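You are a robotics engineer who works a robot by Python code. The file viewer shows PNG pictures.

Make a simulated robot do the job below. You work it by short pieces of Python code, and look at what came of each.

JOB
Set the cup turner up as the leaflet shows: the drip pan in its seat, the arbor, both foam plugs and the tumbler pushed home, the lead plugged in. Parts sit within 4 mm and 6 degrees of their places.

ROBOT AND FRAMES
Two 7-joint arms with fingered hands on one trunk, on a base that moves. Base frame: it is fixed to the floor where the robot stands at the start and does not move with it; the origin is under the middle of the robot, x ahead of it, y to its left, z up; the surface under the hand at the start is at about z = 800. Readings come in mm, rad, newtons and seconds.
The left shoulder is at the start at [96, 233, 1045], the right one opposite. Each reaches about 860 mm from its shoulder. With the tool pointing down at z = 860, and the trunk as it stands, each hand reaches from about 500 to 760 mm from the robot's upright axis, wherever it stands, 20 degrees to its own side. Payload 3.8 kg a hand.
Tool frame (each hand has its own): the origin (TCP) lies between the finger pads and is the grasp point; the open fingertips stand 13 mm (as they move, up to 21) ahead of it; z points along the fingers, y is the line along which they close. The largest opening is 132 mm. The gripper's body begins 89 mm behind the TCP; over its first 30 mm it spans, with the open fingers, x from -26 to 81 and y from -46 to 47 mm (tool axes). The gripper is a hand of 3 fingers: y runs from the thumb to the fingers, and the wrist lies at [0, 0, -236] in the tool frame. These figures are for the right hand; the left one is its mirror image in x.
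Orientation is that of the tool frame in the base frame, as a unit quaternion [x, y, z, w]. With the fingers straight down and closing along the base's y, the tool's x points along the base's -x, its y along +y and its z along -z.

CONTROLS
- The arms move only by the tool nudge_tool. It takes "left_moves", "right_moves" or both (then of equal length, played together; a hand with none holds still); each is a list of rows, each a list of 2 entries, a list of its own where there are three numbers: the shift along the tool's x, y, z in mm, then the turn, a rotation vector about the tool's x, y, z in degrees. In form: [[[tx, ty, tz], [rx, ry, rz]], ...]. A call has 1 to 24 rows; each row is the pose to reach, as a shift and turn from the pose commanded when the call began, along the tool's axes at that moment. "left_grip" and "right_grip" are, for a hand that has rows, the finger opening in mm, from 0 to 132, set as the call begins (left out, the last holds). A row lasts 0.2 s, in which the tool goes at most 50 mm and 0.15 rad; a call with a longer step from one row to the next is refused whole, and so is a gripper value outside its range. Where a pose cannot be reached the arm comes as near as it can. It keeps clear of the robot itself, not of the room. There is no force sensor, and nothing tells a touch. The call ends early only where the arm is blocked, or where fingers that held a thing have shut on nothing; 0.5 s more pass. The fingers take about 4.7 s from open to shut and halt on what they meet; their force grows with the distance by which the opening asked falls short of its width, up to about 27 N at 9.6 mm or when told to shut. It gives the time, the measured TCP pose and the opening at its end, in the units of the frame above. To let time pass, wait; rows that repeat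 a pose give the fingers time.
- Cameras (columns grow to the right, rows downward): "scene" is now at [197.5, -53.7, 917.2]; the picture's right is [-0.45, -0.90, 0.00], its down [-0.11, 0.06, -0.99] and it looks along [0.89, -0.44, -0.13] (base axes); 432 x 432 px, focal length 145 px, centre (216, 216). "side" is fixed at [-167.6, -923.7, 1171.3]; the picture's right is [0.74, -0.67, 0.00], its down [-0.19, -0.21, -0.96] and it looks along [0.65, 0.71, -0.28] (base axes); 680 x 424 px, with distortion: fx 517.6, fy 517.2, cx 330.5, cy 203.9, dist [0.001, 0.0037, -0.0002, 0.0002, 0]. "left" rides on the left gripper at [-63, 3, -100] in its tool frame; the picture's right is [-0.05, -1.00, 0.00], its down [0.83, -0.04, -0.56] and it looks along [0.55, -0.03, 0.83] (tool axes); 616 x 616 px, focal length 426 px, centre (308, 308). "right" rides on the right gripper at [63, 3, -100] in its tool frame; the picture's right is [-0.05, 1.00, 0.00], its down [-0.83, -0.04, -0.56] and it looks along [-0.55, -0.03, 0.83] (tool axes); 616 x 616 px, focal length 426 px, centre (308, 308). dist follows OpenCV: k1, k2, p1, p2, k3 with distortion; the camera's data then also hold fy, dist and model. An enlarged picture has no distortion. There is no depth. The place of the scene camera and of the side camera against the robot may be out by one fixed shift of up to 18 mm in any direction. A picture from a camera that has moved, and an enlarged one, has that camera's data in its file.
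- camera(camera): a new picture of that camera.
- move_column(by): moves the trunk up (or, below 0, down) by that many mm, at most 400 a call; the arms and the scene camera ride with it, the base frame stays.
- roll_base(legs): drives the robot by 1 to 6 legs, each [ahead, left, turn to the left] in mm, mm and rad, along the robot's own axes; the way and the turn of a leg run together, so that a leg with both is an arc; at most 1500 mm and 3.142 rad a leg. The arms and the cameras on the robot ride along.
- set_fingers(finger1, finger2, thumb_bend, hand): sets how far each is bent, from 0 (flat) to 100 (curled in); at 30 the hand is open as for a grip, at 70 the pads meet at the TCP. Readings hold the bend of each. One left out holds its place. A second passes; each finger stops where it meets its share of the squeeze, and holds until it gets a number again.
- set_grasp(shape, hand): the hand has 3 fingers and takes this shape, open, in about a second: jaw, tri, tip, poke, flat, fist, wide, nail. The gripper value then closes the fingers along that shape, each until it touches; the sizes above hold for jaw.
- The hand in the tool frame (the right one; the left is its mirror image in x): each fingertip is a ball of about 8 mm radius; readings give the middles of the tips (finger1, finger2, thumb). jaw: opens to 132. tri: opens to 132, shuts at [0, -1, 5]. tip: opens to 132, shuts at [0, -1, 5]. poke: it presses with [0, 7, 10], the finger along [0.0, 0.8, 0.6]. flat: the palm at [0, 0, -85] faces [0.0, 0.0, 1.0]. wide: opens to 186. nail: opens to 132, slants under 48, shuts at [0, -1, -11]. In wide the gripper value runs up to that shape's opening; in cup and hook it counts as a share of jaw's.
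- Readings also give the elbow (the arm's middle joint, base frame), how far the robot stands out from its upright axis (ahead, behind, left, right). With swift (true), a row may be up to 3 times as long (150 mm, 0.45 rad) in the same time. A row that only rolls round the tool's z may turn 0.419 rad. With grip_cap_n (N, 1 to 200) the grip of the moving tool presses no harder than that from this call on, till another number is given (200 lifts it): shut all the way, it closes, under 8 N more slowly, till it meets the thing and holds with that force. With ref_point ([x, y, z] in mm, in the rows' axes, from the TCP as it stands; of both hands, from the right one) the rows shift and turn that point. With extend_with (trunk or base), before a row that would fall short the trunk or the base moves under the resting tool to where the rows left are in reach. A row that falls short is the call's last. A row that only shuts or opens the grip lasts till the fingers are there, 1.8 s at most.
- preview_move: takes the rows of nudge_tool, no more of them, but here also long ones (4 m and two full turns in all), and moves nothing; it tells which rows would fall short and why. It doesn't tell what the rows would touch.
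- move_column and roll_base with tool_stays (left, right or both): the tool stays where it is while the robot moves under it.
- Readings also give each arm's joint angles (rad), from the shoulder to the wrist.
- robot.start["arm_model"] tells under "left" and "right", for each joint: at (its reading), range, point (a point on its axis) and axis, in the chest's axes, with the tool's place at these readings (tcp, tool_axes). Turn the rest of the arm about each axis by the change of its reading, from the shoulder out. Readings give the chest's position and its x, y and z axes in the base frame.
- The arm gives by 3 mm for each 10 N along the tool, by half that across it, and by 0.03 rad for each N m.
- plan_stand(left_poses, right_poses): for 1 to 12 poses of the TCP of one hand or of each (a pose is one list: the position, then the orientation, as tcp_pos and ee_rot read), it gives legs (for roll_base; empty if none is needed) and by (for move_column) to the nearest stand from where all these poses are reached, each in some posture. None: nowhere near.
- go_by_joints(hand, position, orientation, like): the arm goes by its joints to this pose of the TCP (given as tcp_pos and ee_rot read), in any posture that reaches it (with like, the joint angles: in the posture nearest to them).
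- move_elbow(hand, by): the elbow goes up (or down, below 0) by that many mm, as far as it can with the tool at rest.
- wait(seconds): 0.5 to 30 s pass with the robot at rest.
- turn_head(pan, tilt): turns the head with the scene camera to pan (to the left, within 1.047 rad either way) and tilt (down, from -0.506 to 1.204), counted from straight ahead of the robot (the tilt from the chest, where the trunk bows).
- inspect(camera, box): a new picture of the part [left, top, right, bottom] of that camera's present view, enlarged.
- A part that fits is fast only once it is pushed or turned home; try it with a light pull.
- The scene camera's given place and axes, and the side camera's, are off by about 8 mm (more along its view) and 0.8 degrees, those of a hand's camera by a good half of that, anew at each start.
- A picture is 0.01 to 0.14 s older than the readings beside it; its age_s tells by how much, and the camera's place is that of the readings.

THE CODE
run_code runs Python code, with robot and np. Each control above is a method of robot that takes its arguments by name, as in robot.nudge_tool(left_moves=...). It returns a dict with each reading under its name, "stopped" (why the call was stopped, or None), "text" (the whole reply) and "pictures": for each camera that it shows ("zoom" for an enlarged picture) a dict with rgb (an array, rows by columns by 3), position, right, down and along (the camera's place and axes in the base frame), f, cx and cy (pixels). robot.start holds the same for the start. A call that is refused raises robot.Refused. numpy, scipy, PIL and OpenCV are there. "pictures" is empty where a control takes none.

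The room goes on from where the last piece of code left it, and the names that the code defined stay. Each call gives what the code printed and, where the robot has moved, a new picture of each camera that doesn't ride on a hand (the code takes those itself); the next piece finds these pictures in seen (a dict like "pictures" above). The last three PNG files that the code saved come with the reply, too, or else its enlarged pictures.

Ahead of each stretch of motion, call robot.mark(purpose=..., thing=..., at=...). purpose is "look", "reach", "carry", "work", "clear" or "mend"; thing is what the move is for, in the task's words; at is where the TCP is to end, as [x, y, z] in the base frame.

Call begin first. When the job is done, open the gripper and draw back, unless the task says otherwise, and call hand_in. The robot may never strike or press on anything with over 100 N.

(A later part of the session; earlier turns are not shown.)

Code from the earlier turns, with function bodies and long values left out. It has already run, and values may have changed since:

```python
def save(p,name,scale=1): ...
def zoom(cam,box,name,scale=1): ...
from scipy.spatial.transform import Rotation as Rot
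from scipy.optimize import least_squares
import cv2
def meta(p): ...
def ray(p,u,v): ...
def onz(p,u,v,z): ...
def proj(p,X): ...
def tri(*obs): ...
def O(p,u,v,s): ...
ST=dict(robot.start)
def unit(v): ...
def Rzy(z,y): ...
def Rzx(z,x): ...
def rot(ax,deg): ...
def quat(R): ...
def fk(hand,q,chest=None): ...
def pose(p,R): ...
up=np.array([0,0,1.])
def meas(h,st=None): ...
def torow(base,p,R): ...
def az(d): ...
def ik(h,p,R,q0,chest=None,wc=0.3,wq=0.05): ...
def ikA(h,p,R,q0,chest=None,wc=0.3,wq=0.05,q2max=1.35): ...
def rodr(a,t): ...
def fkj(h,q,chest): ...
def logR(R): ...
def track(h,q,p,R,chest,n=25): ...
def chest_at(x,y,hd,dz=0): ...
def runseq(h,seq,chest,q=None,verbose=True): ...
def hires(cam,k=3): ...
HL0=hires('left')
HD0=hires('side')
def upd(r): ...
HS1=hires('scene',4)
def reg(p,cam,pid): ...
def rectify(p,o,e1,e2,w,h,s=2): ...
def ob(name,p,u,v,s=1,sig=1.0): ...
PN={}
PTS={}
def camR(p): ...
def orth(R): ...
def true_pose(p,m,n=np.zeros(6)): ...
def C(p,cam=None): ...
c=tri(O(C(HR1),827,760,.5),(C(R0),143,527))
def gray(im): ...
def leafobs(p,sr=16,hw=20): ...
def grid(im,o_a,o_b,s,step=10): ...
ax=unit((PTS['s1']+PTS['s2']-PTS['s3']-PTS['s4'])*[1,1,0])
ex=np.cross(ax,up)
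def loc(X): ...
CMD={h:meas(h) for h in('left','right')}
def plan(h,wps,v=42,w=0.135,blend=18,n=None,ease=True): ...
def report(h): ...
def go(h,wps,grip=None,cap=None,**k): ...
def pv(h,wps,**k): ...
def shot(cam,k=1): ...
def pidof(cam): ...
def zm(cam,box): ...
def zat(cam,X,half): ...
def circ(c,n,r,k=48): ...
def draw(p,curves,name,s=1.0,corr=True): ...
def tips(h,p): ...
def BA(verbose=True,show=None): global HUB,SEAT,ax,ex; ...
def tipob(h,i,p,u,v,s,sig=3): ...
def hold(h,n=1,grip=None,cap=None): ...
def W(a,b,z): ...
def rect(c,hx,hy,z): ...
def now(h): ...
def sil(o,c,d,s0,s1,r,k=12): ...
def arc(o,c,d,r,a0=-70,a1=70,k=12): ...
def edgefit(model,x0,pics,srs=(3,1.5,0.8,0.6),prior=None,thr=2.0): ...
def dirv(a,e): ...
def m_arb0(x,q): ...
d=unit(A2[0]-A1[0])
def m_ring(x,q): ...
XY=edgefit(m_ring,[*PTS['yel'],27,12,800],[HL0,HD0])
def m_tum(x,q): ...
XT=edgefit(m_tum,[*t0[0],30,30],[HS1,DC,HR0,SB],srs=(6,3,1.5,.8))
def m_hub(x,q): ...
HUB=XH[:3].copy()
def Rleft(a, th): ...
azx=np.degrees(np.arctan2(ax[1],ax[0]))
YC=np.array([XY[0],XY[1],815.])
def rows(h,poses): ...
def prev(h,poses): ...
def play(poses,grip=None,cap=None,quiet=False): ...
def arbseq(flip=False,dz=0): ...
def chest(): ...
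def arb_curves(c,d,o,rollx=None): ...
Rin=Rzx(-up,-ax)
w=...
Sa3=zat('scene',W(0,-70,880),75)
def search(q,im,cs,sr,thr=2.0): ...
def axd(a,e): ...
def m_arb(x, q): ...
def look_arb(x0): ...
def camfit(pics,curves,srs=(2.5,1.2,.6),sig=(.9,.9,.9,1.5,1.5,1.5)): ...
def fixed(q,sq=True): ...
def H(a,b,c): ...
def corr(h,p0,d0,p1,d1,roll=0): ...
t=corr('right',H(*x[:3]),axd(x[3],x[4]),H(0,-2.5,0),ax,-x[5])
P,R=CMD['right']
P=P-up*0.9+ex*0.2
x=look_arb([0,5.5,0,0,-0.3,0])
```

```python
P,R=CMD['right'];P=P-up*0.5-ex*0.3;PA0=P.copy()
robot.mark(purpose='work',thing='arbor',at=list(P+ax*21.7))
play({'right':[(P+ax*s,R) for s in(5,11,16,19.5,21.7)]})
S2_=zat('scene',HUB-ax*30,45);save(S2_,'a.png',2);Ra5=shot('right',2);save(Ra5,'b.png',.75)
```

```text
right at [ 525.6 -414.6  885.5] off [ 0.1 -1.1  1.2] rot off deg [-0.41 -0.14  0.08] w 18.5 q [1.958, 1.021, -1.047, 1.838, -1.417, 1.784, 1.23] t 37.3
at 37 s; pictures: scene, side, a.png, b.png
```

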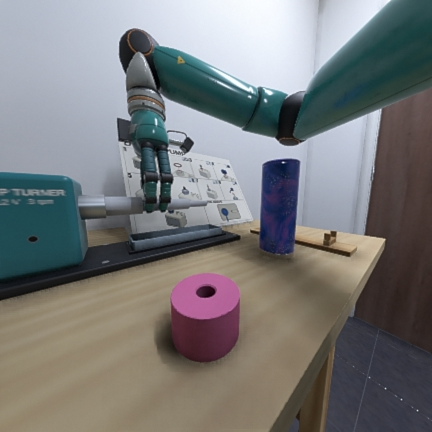

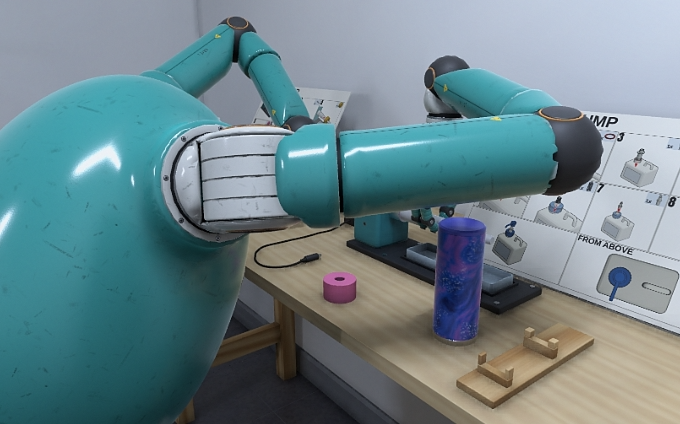

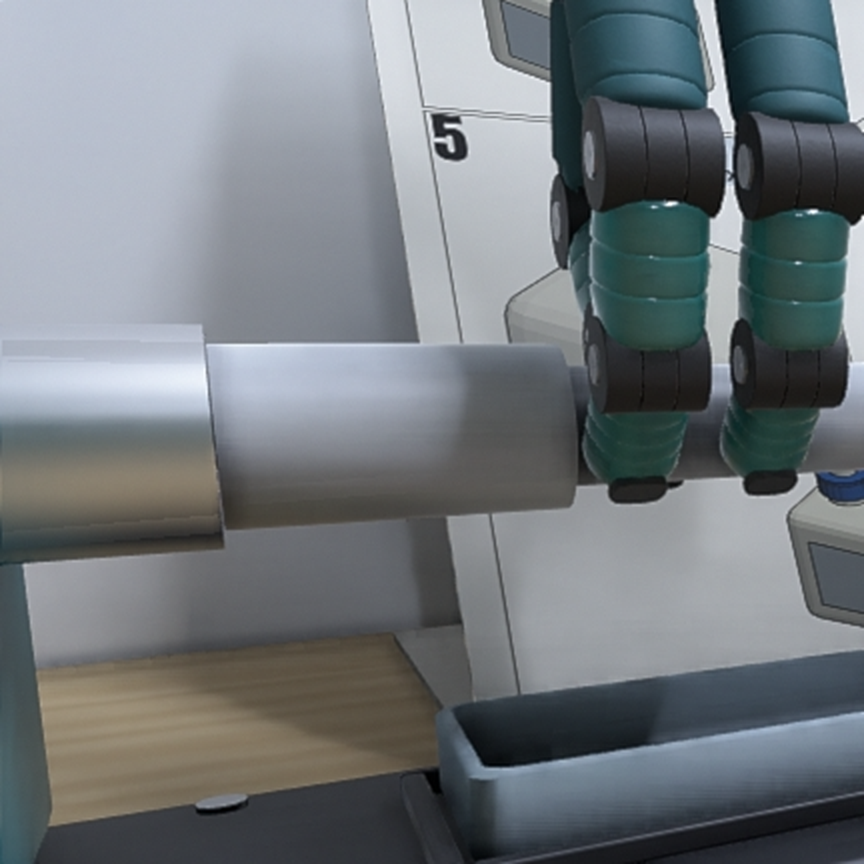

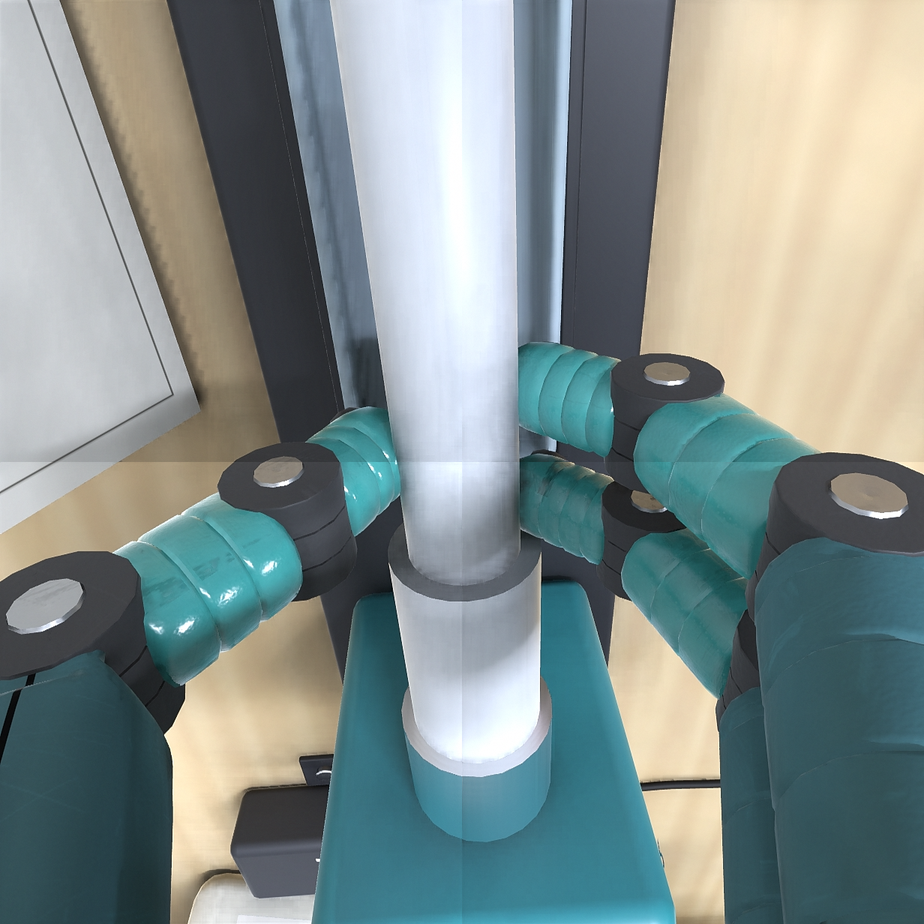

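```python
P,R=CMD['right']
robot.mark(purpose='work',thing='arbor',at=list(P-ax*7))
play({'right':[(P-ax*s,R) for s in(1,2.5,4.5,7)]},{'right':0},cap=3)
S2_=zat('scene',HUB-ax*30,45);save(S2_,'a.png',2);Ra6=shot('right',2);save(Ra6,'b.png',.75)
```

```text
right at [ 526.  -416.7  886.8] off [1.1 3.8 2.5] rot off deg [ 0.24 -0.01  0.15] w 18.2 q [1.951, 1.033, -1.04, 1.84, -1.408, 1.778, 1.216] t 38.6
at 39 s; pictures: scene, side, a.png, b.png
```

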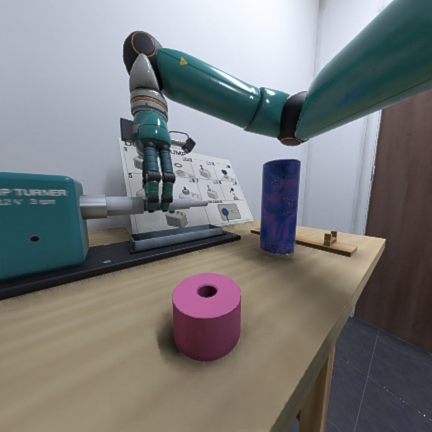

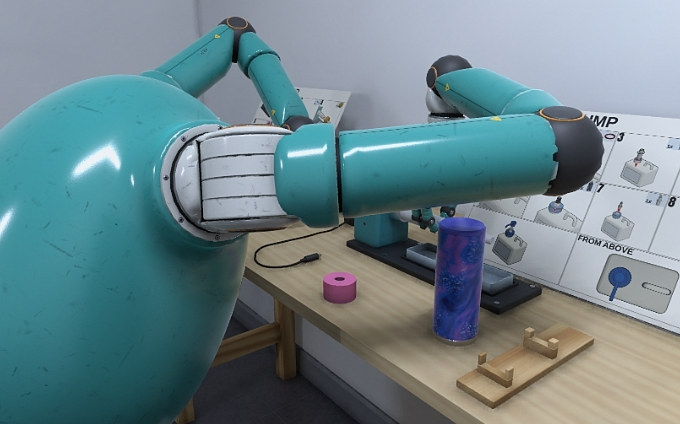

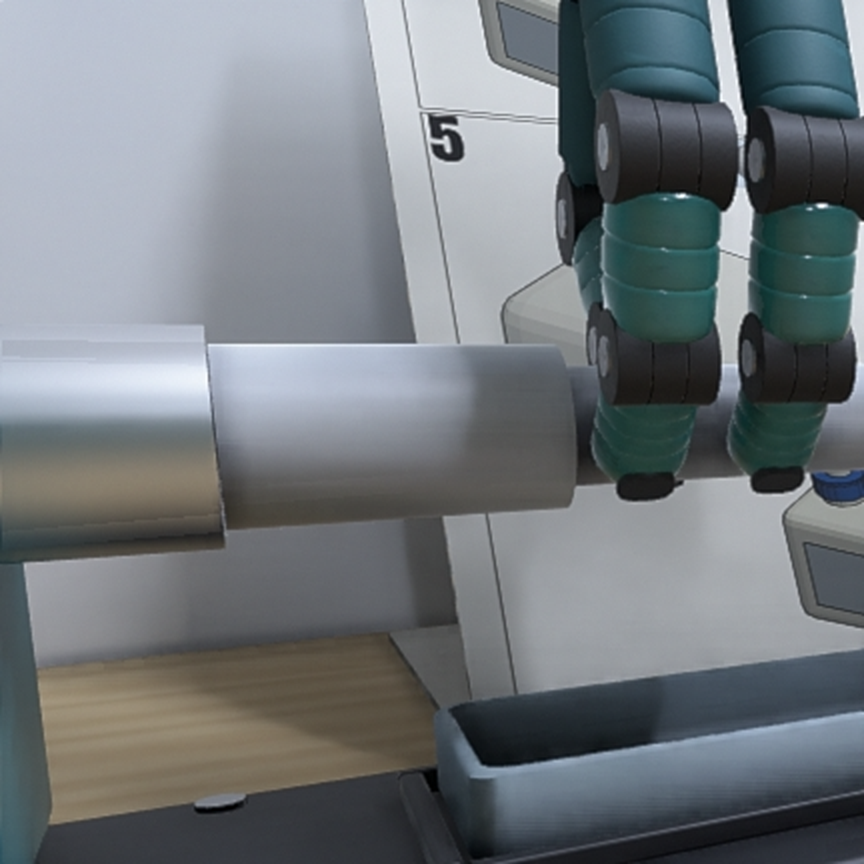

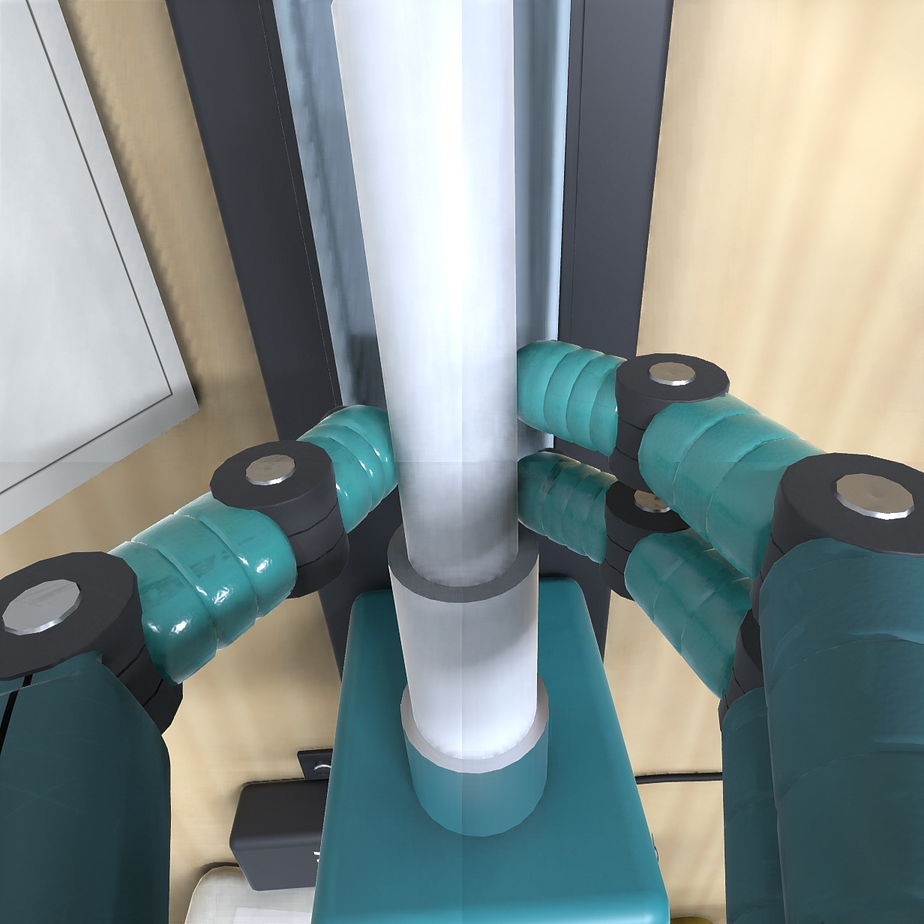

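```python
TC=np.array([XT[0],XT[1],800.])
def Rright(a,th,upper):
    R=Rzx(-up,az(a) if upper else -az(a));return rot(np.cross(-up,az(a)),th)@R
def mid(R1,R2,t=.5): return R1@Rot.from_rotvec(Rot.from_matrix(R1.T@R2).as_rotvec()*t).as_matrix()
def ang(R1,R2): return np.degrees(Rot.from_matrix(R1.T@R2).magnitude())
P,R=CMD['right'];WAIT=(np.array([470,-700,1010.]),Rin)
def tumseq(a,th,upper,hg=95,roll=0):
    Rg=Rright(a,th,upper);G=TC+up*hg-Rg[:,2]*4.5
    Ri=rot(ax,roll)@Rright(azx,90-th,not upper)
    s=[(P+up*70,R),WAIT,((WAIT[0]+G-Rg[:,2]*80)/2+up*20,mid(Rin,Rg)),(G-Rg[:,2]*80,Rg),(G,Rg),(G+up*40,Rg),(np.array([440,-650,950.]),mid(Rg,Ri)),(H(0,-195-hg,4),Ri),(H(0,-110-hg,4),Ri),(H(0,-30-hg,4),Ri)]
    return s,ang(Rin,Rg),ang(Rg,Ri)
for th in (45,60,75,90):
    for a in (-120,-90,30,60,90,120,150,180):
        for upper in (True,False):
            if not upper and th>60: continue
            s,a1,a2=tumseq(a,th,upper);t=prev('right',s).split('\n')[0]
            print(th,a,'L' if upper else 'U',round(a1),round(a2),t.replace('right hand would fall short: ','').replace('(1 is at the shoulder)','')[:95])
```

```text
45 -120 L 51 93 every row is in reach
45 -120 U 157 93 every row is in reach
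45 -90 L 45 90 every row is in reach
45 -90 U 175 90 row 4, 5, 6, 7, 8, 9, 10 (row 4: joint 4, 6, 7 at its end ; short by 97.0 mm and 1.257 rad; ano
45 30 L 130 142 row 4, 5, 6, 7 (row 4: joint 2, 4 at its end ; short by 62.0 mm and 0.646 rad; another posture 
45 30 U 70 142 row 4, 5, 6, 7, 10 (row 4: joint 2 at its end ; short by 40.0 mm and 0.244 rad; another posture
45 60 L 157 163 every row is in reach
45 60 U 51 163 row 10 (row 10: joint 3, 7 at its end ; short by 71.0 mm and 0.017 rad; another posture of the 
45 90 L 175 176 every row is in reach
45 90 U 45 176 every row is in reach
45 120 L 148 155 every row is in reach
45 120 U 57 155 every row is in reach
45 150 L 120 135 every row is in reach
45 150 U 78 135 row 8 (row 8: joint 7 at its end ; short by 8.0 mm and 0.105 rad; another posture of the arm re
45 180 L 94 117 every row is in reach
45 180 U 103 117 row 8 (row 8: joint 7 at its end ; short by 8.0 mm and 0.087 rad; another posture of the arm re
60 -120 L 64 93 every row is in reach
60 -120 U 159 93 every row is in reach
60 -90 L 60 90 every row is in reach
60 -90 U 176 90 row 3, 4, 5, 6, 7, 8, 9, 10 (row 3: joint 4, 6 at its end ; short by 12.0 mm and 0.14 rad; anot
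60 30 L 133 142 row 4, 5, 6, 7 (row 4: joint 2, 4 at its end ; short by 102.0 mm and 1.047 rad; another posture
60 30 U 80 142 row 4, 5, 6, 7, 8, 9, 10 (row 4: joint 2 at its end ; short by 72.0 mm and 0.454 rad; another p
60 60 L 159 163 row 4, 5, 6, 7 (row 4: joint 2 at its end ; short by 76.0 mm and 1.082 rad; another posture of 
60 60 U 64 163 row 10 (row 10: joint 2, 7 at its end ; short by 70.0 mm and 0.0 rad; another posture of the ar
60 90 L 176 176 every row is in reach
60 90 U 60 176 every row is in reach
60 120 L 150 155 every row is in reach
60 120 U 69 155 every row is in reach
60 150 L 124 135 row 4 (row 4: joint 3, 6 at its end ; short by 36.0 mm and 0.541 rad; another posture of the ar
60 150 U 86 135 every row is in reach
60 180 L 100 117 row 4 (row 4: joint 3, 6 at its end ; short by 14.0 mm and 0.14 rad; another posture of the arm
60 180 U 109 117 row 4 (row 4: joint 3, 6 at its end ; short by 17.0 mm and 0.209 rad; another posture of the ar
75 -120 L 78 93 every row is in reach
75 -90 L 75 90 every row is in reach
75 30 L 137 142 row 3, 4, 5, 6, 7 (row 3: joint 2, 4 at its end ; short by 13.0 mm and 0.14 rad; another postur
75 60 L 160 163 row 4, 5, 6, 7 (row 4: joint 2 at its end ; short by 106.0 mm and 1.431 rad; another posture of
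75 90 L 176 176 row 3, 4 (row 3: joint 3, 6 at its end ; short by 11.0 mm and 0.279 rad; another posture of the
75 120 L 152 155 row 3, 4, 5, 6, 7 (row 3: joint 3, 6 at its end ; short by 3.0 mm and 0.157 rad; another postur
75 150 L 129 135 row 4, 5, 6, 7 (row 4: joint 3, 6 at its end ; short by 77.0 mm and 1.1 rad; another posture of
75 180 L 108 117 row 4, 5, 6, 7 (row 4: joint 3, 6 at its end ; short by 59.0 mm and 0.611 rad; another posture 
90 -120 L 93 93 every row is in reach
90 -90 L 90 90 every row is in reach
90 30 L 142 142 row 3, 4, 5, 6, 7, 8 (row 3: joint 4 at its end ; short by 29.0 mm and 0.332 rad; another postu
90 60 L 163 163 row 3, 4, 5, 6, 7 (row 3: joint 2 at its end ; short by 14.0 mm and 0.227 rad; another posture 
90 90 L 176 176 row 3, 4, 5, 6, 7, 8 (row 3: joint 3, 6 at its end ; short by 23.0 mm and 0.541 rad; another po
90 120 L 155 155 row 3, 4, 5, 6, 7 (row 3: joint 3, 6 at its end ; short by 14.0 mm and 0.367 rad; another postu
90 150 L 135 135 row 3, 4, 5, 6, 7 (row 3: joint 3, 6 at its end ; short by 8.0 mm and 0.14 rad; another posture
90 180 L 117 117 row 4, 5, 6, 7 (row 4: joint 3, 6 at its end ; short by 86.0 mm and 0.89 rad; another posture o
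at 39 s; pictures: scene, side
```

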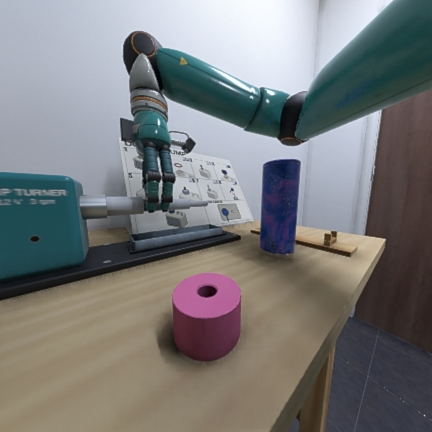

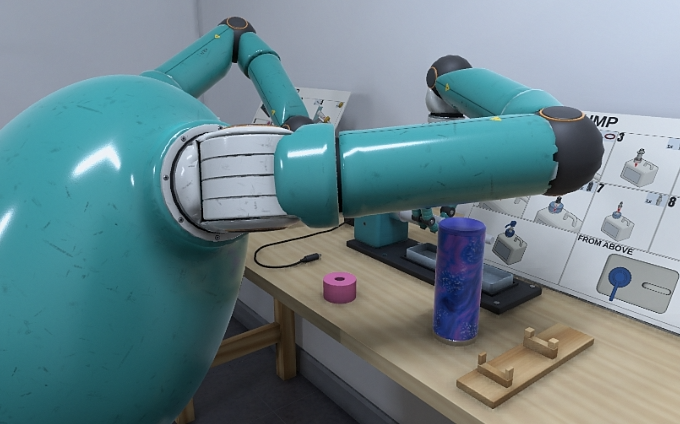

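```python
WAIT=(np.array([455,-685,1025.]),Rin)
P,R=CMD['right'];P=P+ax*2
robot.mark(purpose='clear',thing='arbor',at=list(WAIT[0]))
ps=[(P,R),(P,R)]+plan('right',[(P+up*70,R),(np.array([500,-520,1015.]),Rin),WAIT],blend=25)
play({'right':ps},{'right':86},cap=200)
print(ST['right_elbow'])
Rw=shot('right',3);Sw=zat('scene',W(0,-90,880),75);Dw=zat('side',W(0,-100,880),50)
camfit([Rw],fixed);camfit([Sw],fixed)
def m_arb2(x,q):
    d=-axd(x[3],x[4]);c=H(*x[:3]);o=q['position']
    cs=sil(o,c,d,145,180,7)+sil(o,c,d,3,47,15)
    if q['cam']!='side': cs+=sil(o,c,d,60,133,11)
    if q['cam']=='scene': cs+=[arc(o,c+d*50,d,15)]
    return cs
xa=edgefit(m_arb2,[0,0,0,0,0],[Rw,Sw,Dw],srs=(2,1,.6));print(xa)
def ends(q): d=-axd(xa[3],xa[4]);return [circ(H(*xa[:3])+d*s,d,r) for s,r in((185,5.5),(138,9.5))]
draw(Sw,m_arb2(xa,C(Sw)),'b.png',2);draw(Dw,m_arb2(xa,C(Dw))+ends(0),'c.png',1.5);draw(Rw,m_arb2(xa,C(Rw)),'a.png',.5)
```

```text
right at [ 455.6 -684.  1026.8] off [0.6 1.  1.8] rot off deg [-0.16  0.01 -0.08] w 85.4 q [2.115, 1.721, -1.051, 1.717, -1.223, 1.984, 0.534] t 41.6
[202.8, -774.4, 1133.5]
cam right@41.6 [-0.5  0.1 -0.6 -0.   1.1  0.4] n 66 med 0.04
cam scene@41.6 [ 0.2 -0.  -0.  -1.3 -0.   0.7] n 57 med 0.14
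fit n 196 med 0.09 inl 0.91
[-0.02  -0.233 -0.075 -0.123 -0.098]
at 42 s; pictures: scene, side, b.png, c.png, a.png
```

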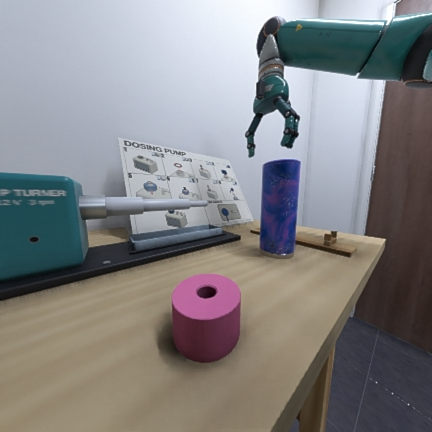

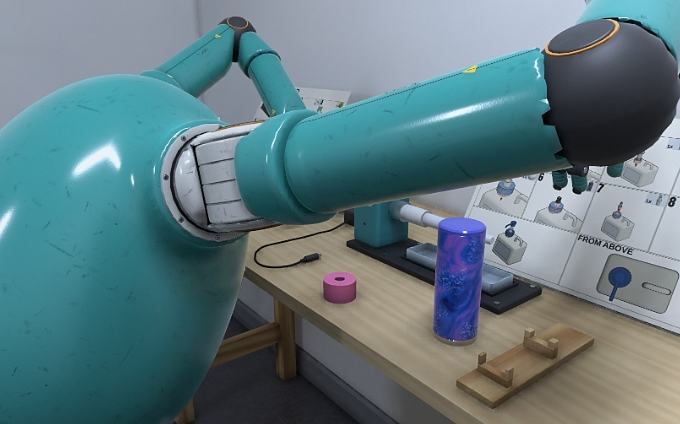

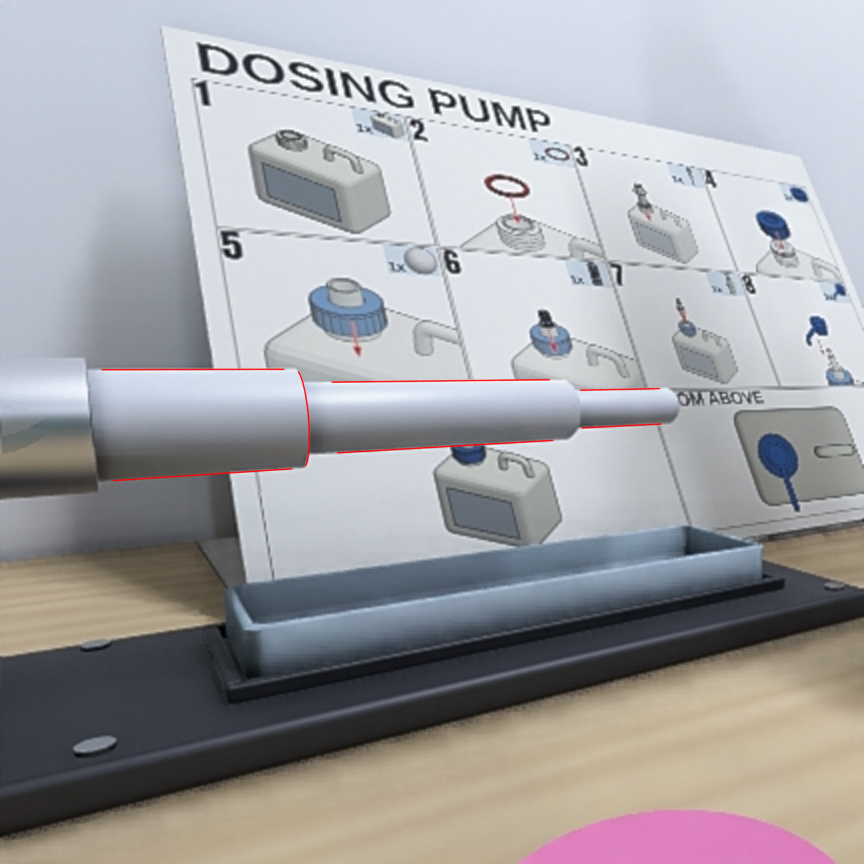

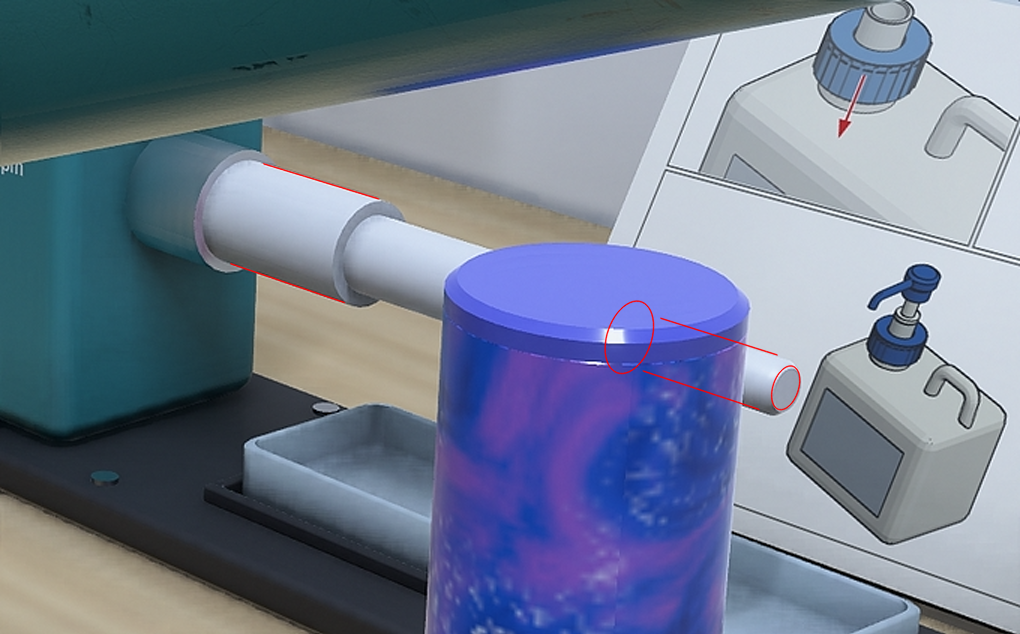

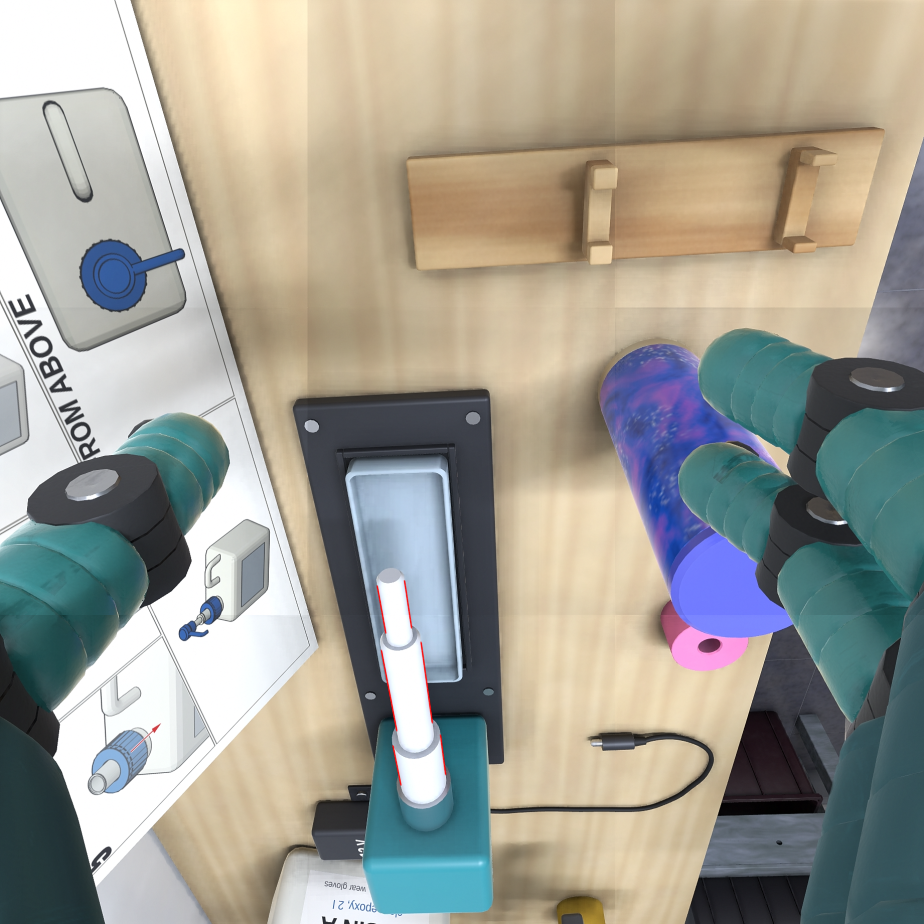

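```python
def onplane(q,u,v,p0,n):
    o,d=ray(q,u,v);return o+d*((p0-o)@n)/(d@n)
print('motor top',loc(onplane(C(HS1),100*2,350*2,H(-38,0,0),ex)),loc(onplane(C(HS1),160*2,392*2,H(0,0,0),ex)))
for u,v in((380,55),(400,66),(445,68)): print('box',loc(onplane(C(Sa3),u/2,v/2,H(0,0,0),ex))-loc([522,-453.8,887.8]))
for u,v in((683,95),(715,124),(763,70),(735,36)): print('cam',loc(onplane(C(Sa3),u/2,v/2,H(-3,0,0),ex))-loc([522,-453.8,887.8]))
Ly=shot('left',2)
xy=edgefit(m_ring,XY,[Ly,HL0,HD0],prior=[5,5,.2,.1,.1,.2]);print(xy,meas('left')[0],CMD['left'][0],fkj('left',np.array(ST['left_joint angles']),chest())[0])
```

```text
motor top [-38.     46.087  39.822] [ 0.    27.712 16.887]
box [ -0.119  47.747 103.746]
box [ -0.119  42.381 101.759]
box [ -0.119  29.392 103.814]
cam [ -3.119 -52.738 110.298]
cam [ -3.119 -66.222 102.475]
cam [ -3.119 -88.235 126.019]
cam [ -3.119 -75.481 135.549]
fit n 160 med 0.15 inl 0.76
[436.206  69.439 829.248  25.508  11.245 799.881] [437.2  28.4 868.4] [437.56   30.455 870.475] [437.204  29.859 868.12 ]
at 42 s; pictures: 428_zoom.png, 429_zoom.png, 430_zoom.png
```

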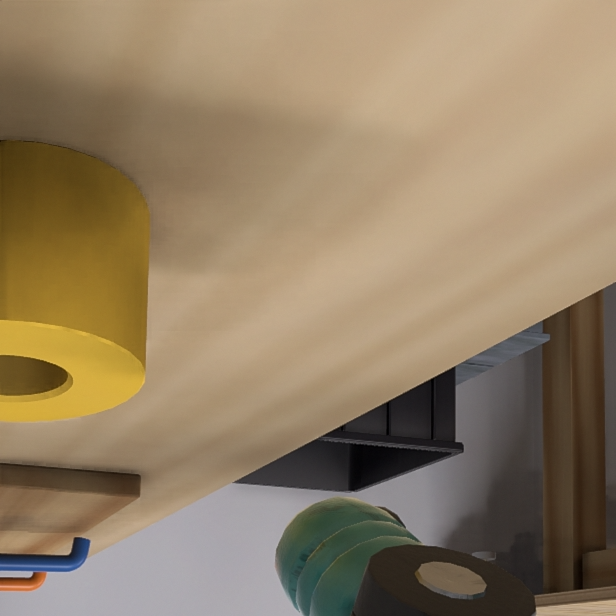

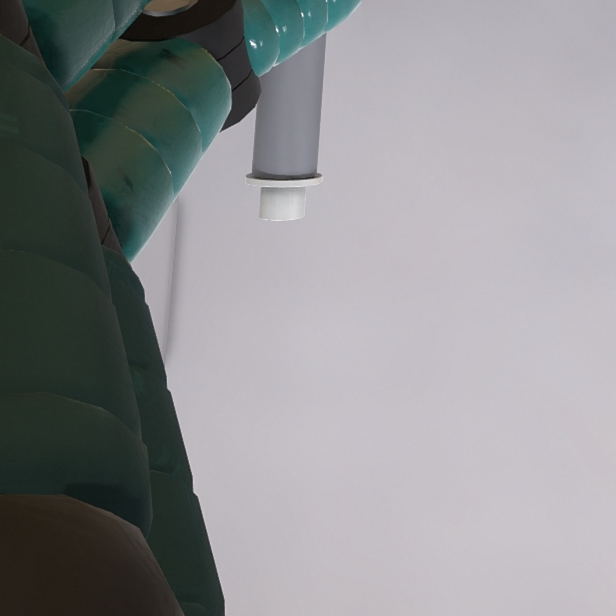

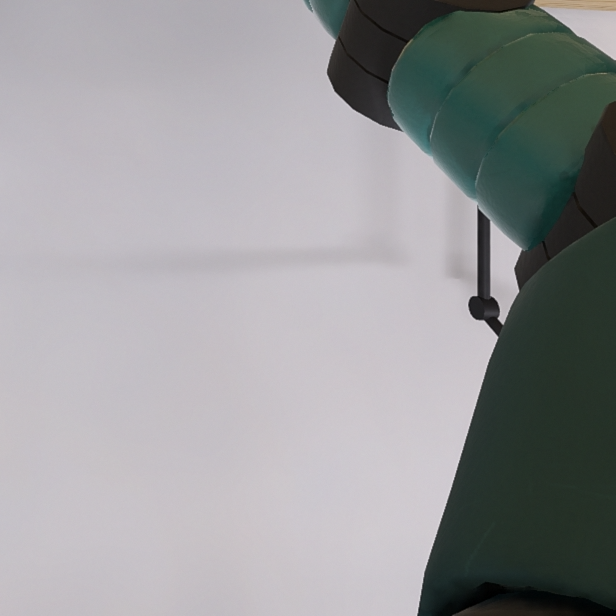

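```python
TH=46;Rg=Rleft(92,TH)
GY=np.array([436.5,69.6,820.8])-Rg[:,2]*4.5
robot.mark(purpose='reach',thing='yellow foam plug',at=list(GY))
go('left',[(GY,Rg)],grip=66,v=26)
print(fkj('left',np.array(ST['left_joint angles']),chest())[0])
Ly1=shot('left',2)
hold('left',1,grip=0,cap=200)
print(ST['left_fingertips'],ST['left_bend'])
Ly2=shot('left',2);draw(Ly1,m_ring(XY,C(Ly1)),'a.png',.6);draw(Ly2,m_ring(XY,C(Ly2)),'b.png',.6)
```

```text
left at [435.2  65.6 823.6] off [-1.4 -0.8 -0.3] rot off deg [-0.05  0.2   0.02] w 64.6 q [2.473, 1.227, -2.19, 2.431, -1.497, 1.73, -1.4] t 42.8
[435.591  66.055 821.87 ]
left at [435.2  65.4 824.1] off [-1.4 -1.   0.2] rot off deg [-0.05  0.05 -0.04] w 44.2 q [2.475, 1.227, -2.19, 2.431, -1.496, 1.731, -1.4] t 44.5
[[-12.1, 29.8, 5.3], [12.3, 28.9, 4.5], [-0.4, -28.4, 2.8]] [57.0, 57.0, 57.0]
at 45 s; pictures: scene, side, a.png, b.png
```

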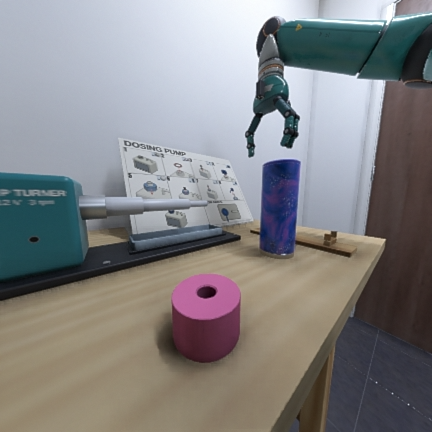

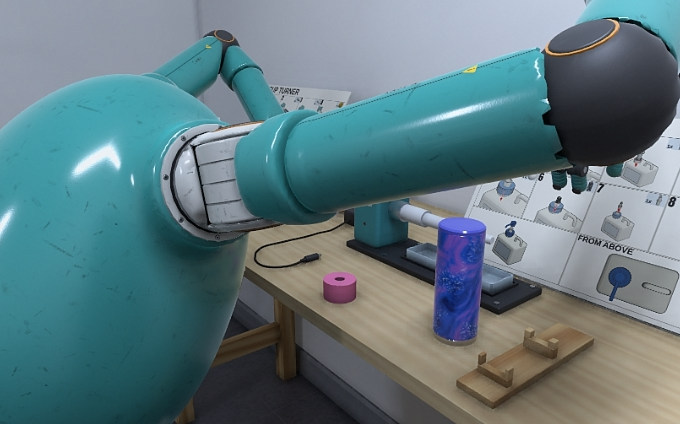

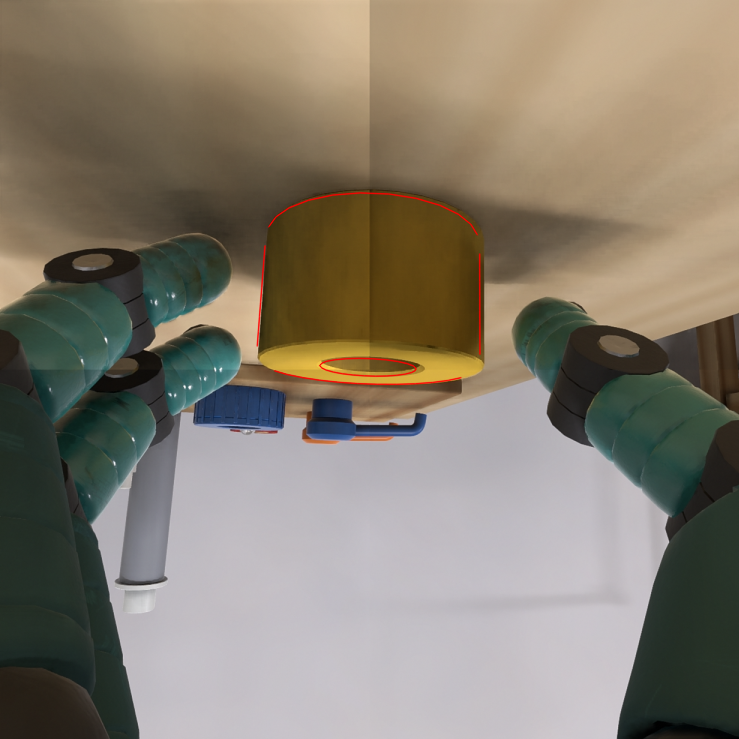

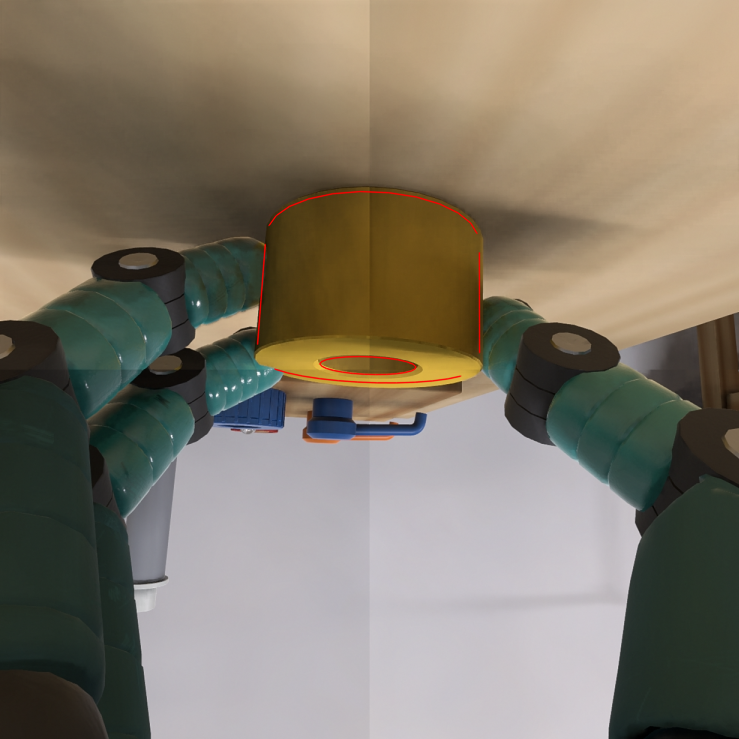

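```python
def plug_curves(o,c,d,rh,far=True):
    # c middle of the plug, d its axis
    cs=sil(o,c,d,-12,12,25.45,8);s=(o-c)@d
    for sg in(1,-1):
        f=c+d*15*sg
        if s*sg>17: cs+=[arc(o,f,d,24.8,115,245),arc(o,f-d*sg*.7,d,25.45),circ(f,d,rh+1.2,20)]
        else: cs+=[arc(o,f-d*sg*.35,d,25.1)]
    return cs
def fit_plug_hand(p,c0,d0,rh):
    a=unit(np.cross(d0,p['right']));b=np.cross(d0,a)
    m=lambda x,q:plug_curves(q['position'],x[:3],unit(d0+a*np.radians(x[3])+b*np.radians(x[4])),rh)
    x=edgefit(m,[*c0,0,0],[p],srs=(3,1.5,.8,.5));draw(p,m(x,C(p)),'a.png',.6)
    return x[:3],unit(d0+a*np.radians(x[3])+b*np.radians(x[4]))
c,d=fit_plug_hand(Ly2,YC,up,11.2);print(c,d)
P,R=meas('left');cT=R.T@(c-P);dT=R.T@d;print(cT,dT)
def place(Rn,cT,dT,c,d):
    v=np.cross(Rn@dT,d);R=Rot.from_rotvec(v/np.linalg.norm(v)*np.arcsin(np.linalg.norm(v))).as_matrix()@Rn;return c-R@cT,R
Pt,Rt=place(Rleft(azx,TH-90),cT,dT,H(0.3,-209,1),ax)
w=[(GY+[0,-15,70],Rleft(92,40)),(np.array([450,-200,975.]),Rleft(88,0)),(Pt+ax*50+up*75,Rt),(Pt-ax*14+up*45,Rt),(Pt-ax*8,Rt),(Pt,Rt)]
pv('left',w,blend=12)
robot.mark(purpose='carry',thing='yellow foam plug',at=list(Pt))
go('left',w,blend=12)
Ly3=shot('left',2);save(Ly3,'a.png',.75)
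Ry3=zat('right',H(0,-200,0),60);save(Ry3,'b.png',1.2)
Sy3=zat('scene',H(0,-190,0),36);save(Sy3,'c.png',2)
```

```text
Traceback (most recent call last):
  File "code51", line 14, in <module>
    c,d=fit_plug_hand(Ly2,YC,up,11.2);print(c,d)
        ~~~~~~~~~~~~~^^^^^^^^^^^^^^^^
  File "code51", line 12, in fit_plug_hand
    x=edgefit(m,[*c0,0,0],[p],srs=(3,1.5,.8,.5));draw(p,m(x,C(p)),'a.png',.6)
  File "code33", line 28, in edgefit
    s=least_squares(res,x,loss='cauchy',f_scale=max(sr/4,0.15));x=s.x
  File "code33", line 26, in res
    r=[(((proj(q,np.vstack(model(y,q)))-d[0])*d[1]).sum(1)/d[2])[d[3]] for q,d in zip(qs,data) if d is not None]
          ~~~~~~~~~~~~~~~~~~~~~~~~~~~~~^~~~~
ValueError: operands could not be broadcast together with shapes (40,2) (73,2)
at 45 s; pictures: none, as the robot has not moved
```

```python
def plug_curves(o,c,d,rh,s=None):
    cs=sil(o,c,d,-12,12,25.45,8);s=(o-c)@d if s is None else s
    for sg in(1,-1):
        f=c+d*15*sg
        if s*sg>17: cs+=[arc(o,f,d,24.8,115,245),arc(o,f-d*sg*.7,d,25.45),circ(f-d*sg*1.0,d,rh,20)]
        else: cs+=[arc(o,f-d*sg*.35,d,25.1)]
    return cs
def fit_plug(pics,c0,d0,rh,names=None,srs=(3,1.5,.8,.5)):
    a=unit(np.cross(d0,[1,0,0.01]));b=np.cross(d0,a)
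    m=lambda x,q:plug_curves(q['position'],x[:3],unit(d0+a*np.radians(x[3])+b*np.radians(x[4])),rh,(q['position']-c0)@d0)
    x=edgefit(m,[*c0,0,0],pics,srs=srs)
    for p,n in zip(pics,names or []): draw(p,m(x,C(p)),n,760/p['rgb'].shape[1])
    return x[:3],unit(d0+a*np.radians(x[3])+b*np.radians(x[4]))
c,d=fit_plug([Ly2],YC,up,11.2,['a.png']);print(c,d)
P,R=meas('left');cT=R.T@(c-P);dT=R.T@d;print(cT,dT)
def place(Rn,cT,dT,c,d):
    v=np.cross(Rn@dT,d);R=Rot.from_rotvec(v/np.linalg.norm(v)*np.arcsin(np.linalg.norm(v))).as_matrix()@Rn;return c-R@cT,R
Pt,Rt=place(Rleft(azx,TH-90),cT,dT,H(0.3,-209,1),ax);print(loc(Pt),Rt)
w=[(GY+[0,-15,70],Rleft(92,40)),(np.array([450,-200,975.]),Rleft(88,0)),(Pt+ax*50+up*75,Rt),(Pt-ax*14+up*45,Rt),(Pt-ax*8,Rt),(Pt,Rt)]
pv('left',w,blend=12)
```

```text
fit n 68 med 0.13 inl 0.9
[436.445  65.509 816.351] [ 0.01 -0.01  1.  ]
[-5.523  1.255  5.435] [ 0.711  0.008 -0.703]
[  -1.02  -201.262    0.983] [[ 0.058  0.997 -0.058]
 [ 0.709 -0.082 -0.701]
 [-0.703 -0.    -0.711]]
20 rows every row is in reach
at 45 s; pictures: scene, side, a.png
```

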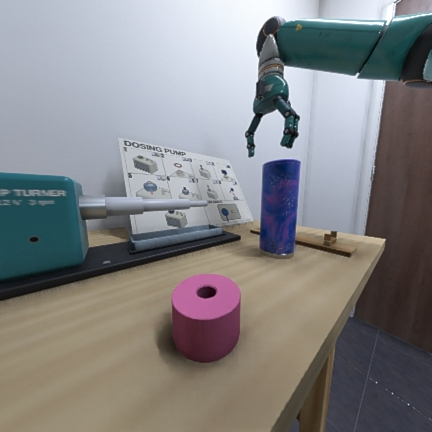

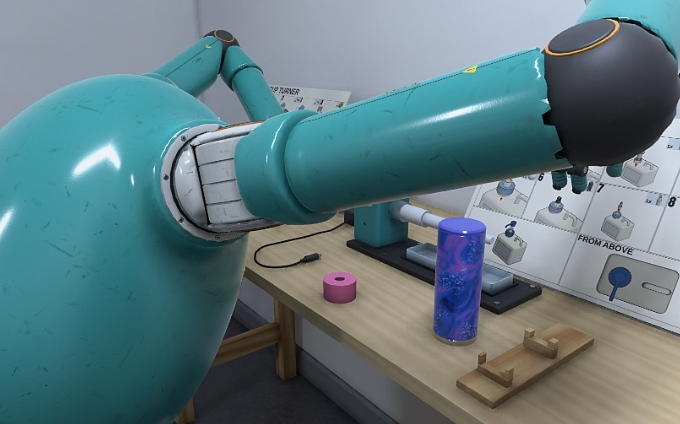

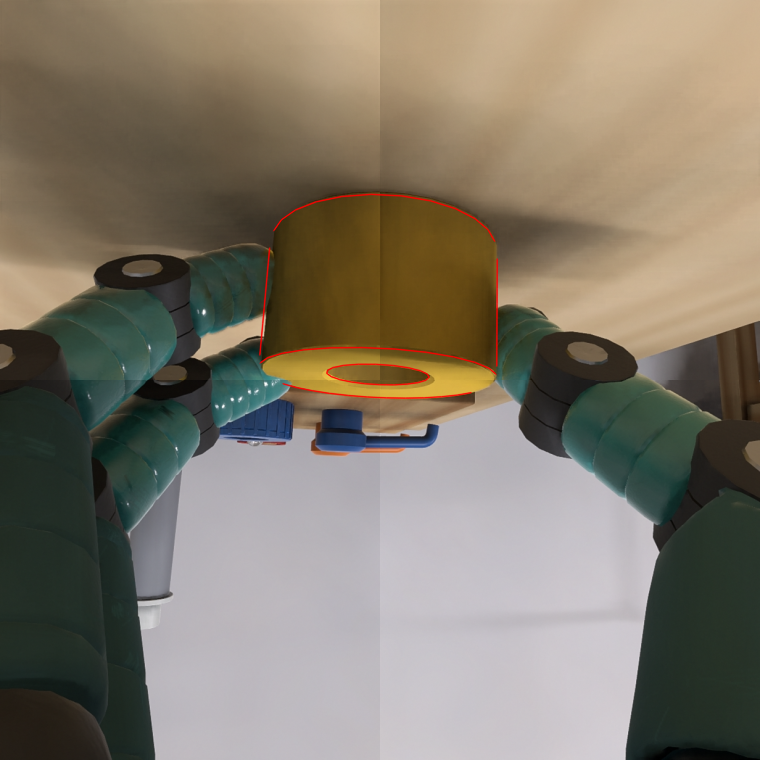

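```python
robot.mark(purpose='carry',thing='yellow foam plug',at=list(Pt))
ps=plan('left',w,blend=12)
play({'left':ps[:3]})
Ly2b=shot('left',2);P,R=meas('left');c,d=fit_plug([Ly2b],P+R@cT,R@dT,11.2,['a.png']);c2=R.T@(c-P);d2=R.T@d;print(c2,d2)
if np.linalg.norm(c2-cT)<5 and d2@dT>np.cos(np.radians(5)) and ST['left_gripper_width']>42:
    play({'left':ps[3:]})
    Ly3=shot('left',2);save(Ly3,'a.png',.75)
    Ry3=zat('right',H(0,-200,0),60);save(Ry3,'b.png',1.2)
    Sy3=zat('scene',H(0,-190,0),36);save(Sy3,'c.png',2)
```

```text
left at [436.3  19.1 901.6] off [-1.9 -1.5 -2.2] rot off deg [-0.21 -0.05  0.29] w 44.0 q [2.704, 1.337, -2.018, 2.419, -1.23, 1.766, -1.538] t 45.7
fit n 69 med 0.08 inl 0.83
[-4.806  1.558  4.306] [ 0.7    0.011 -0.714]
left at [ 512.9 -544.1  886.5] off [0.3 1.1 0.3] rot off deg [ 0.07  0.16 -0.01] w 44.0 q [2.246, 0.51, -1.496, 1.496, -1.323, 0.653, -1.656] t 49.5
at 50 s; pictures: scene, side, a.png, b.png, c.png
```

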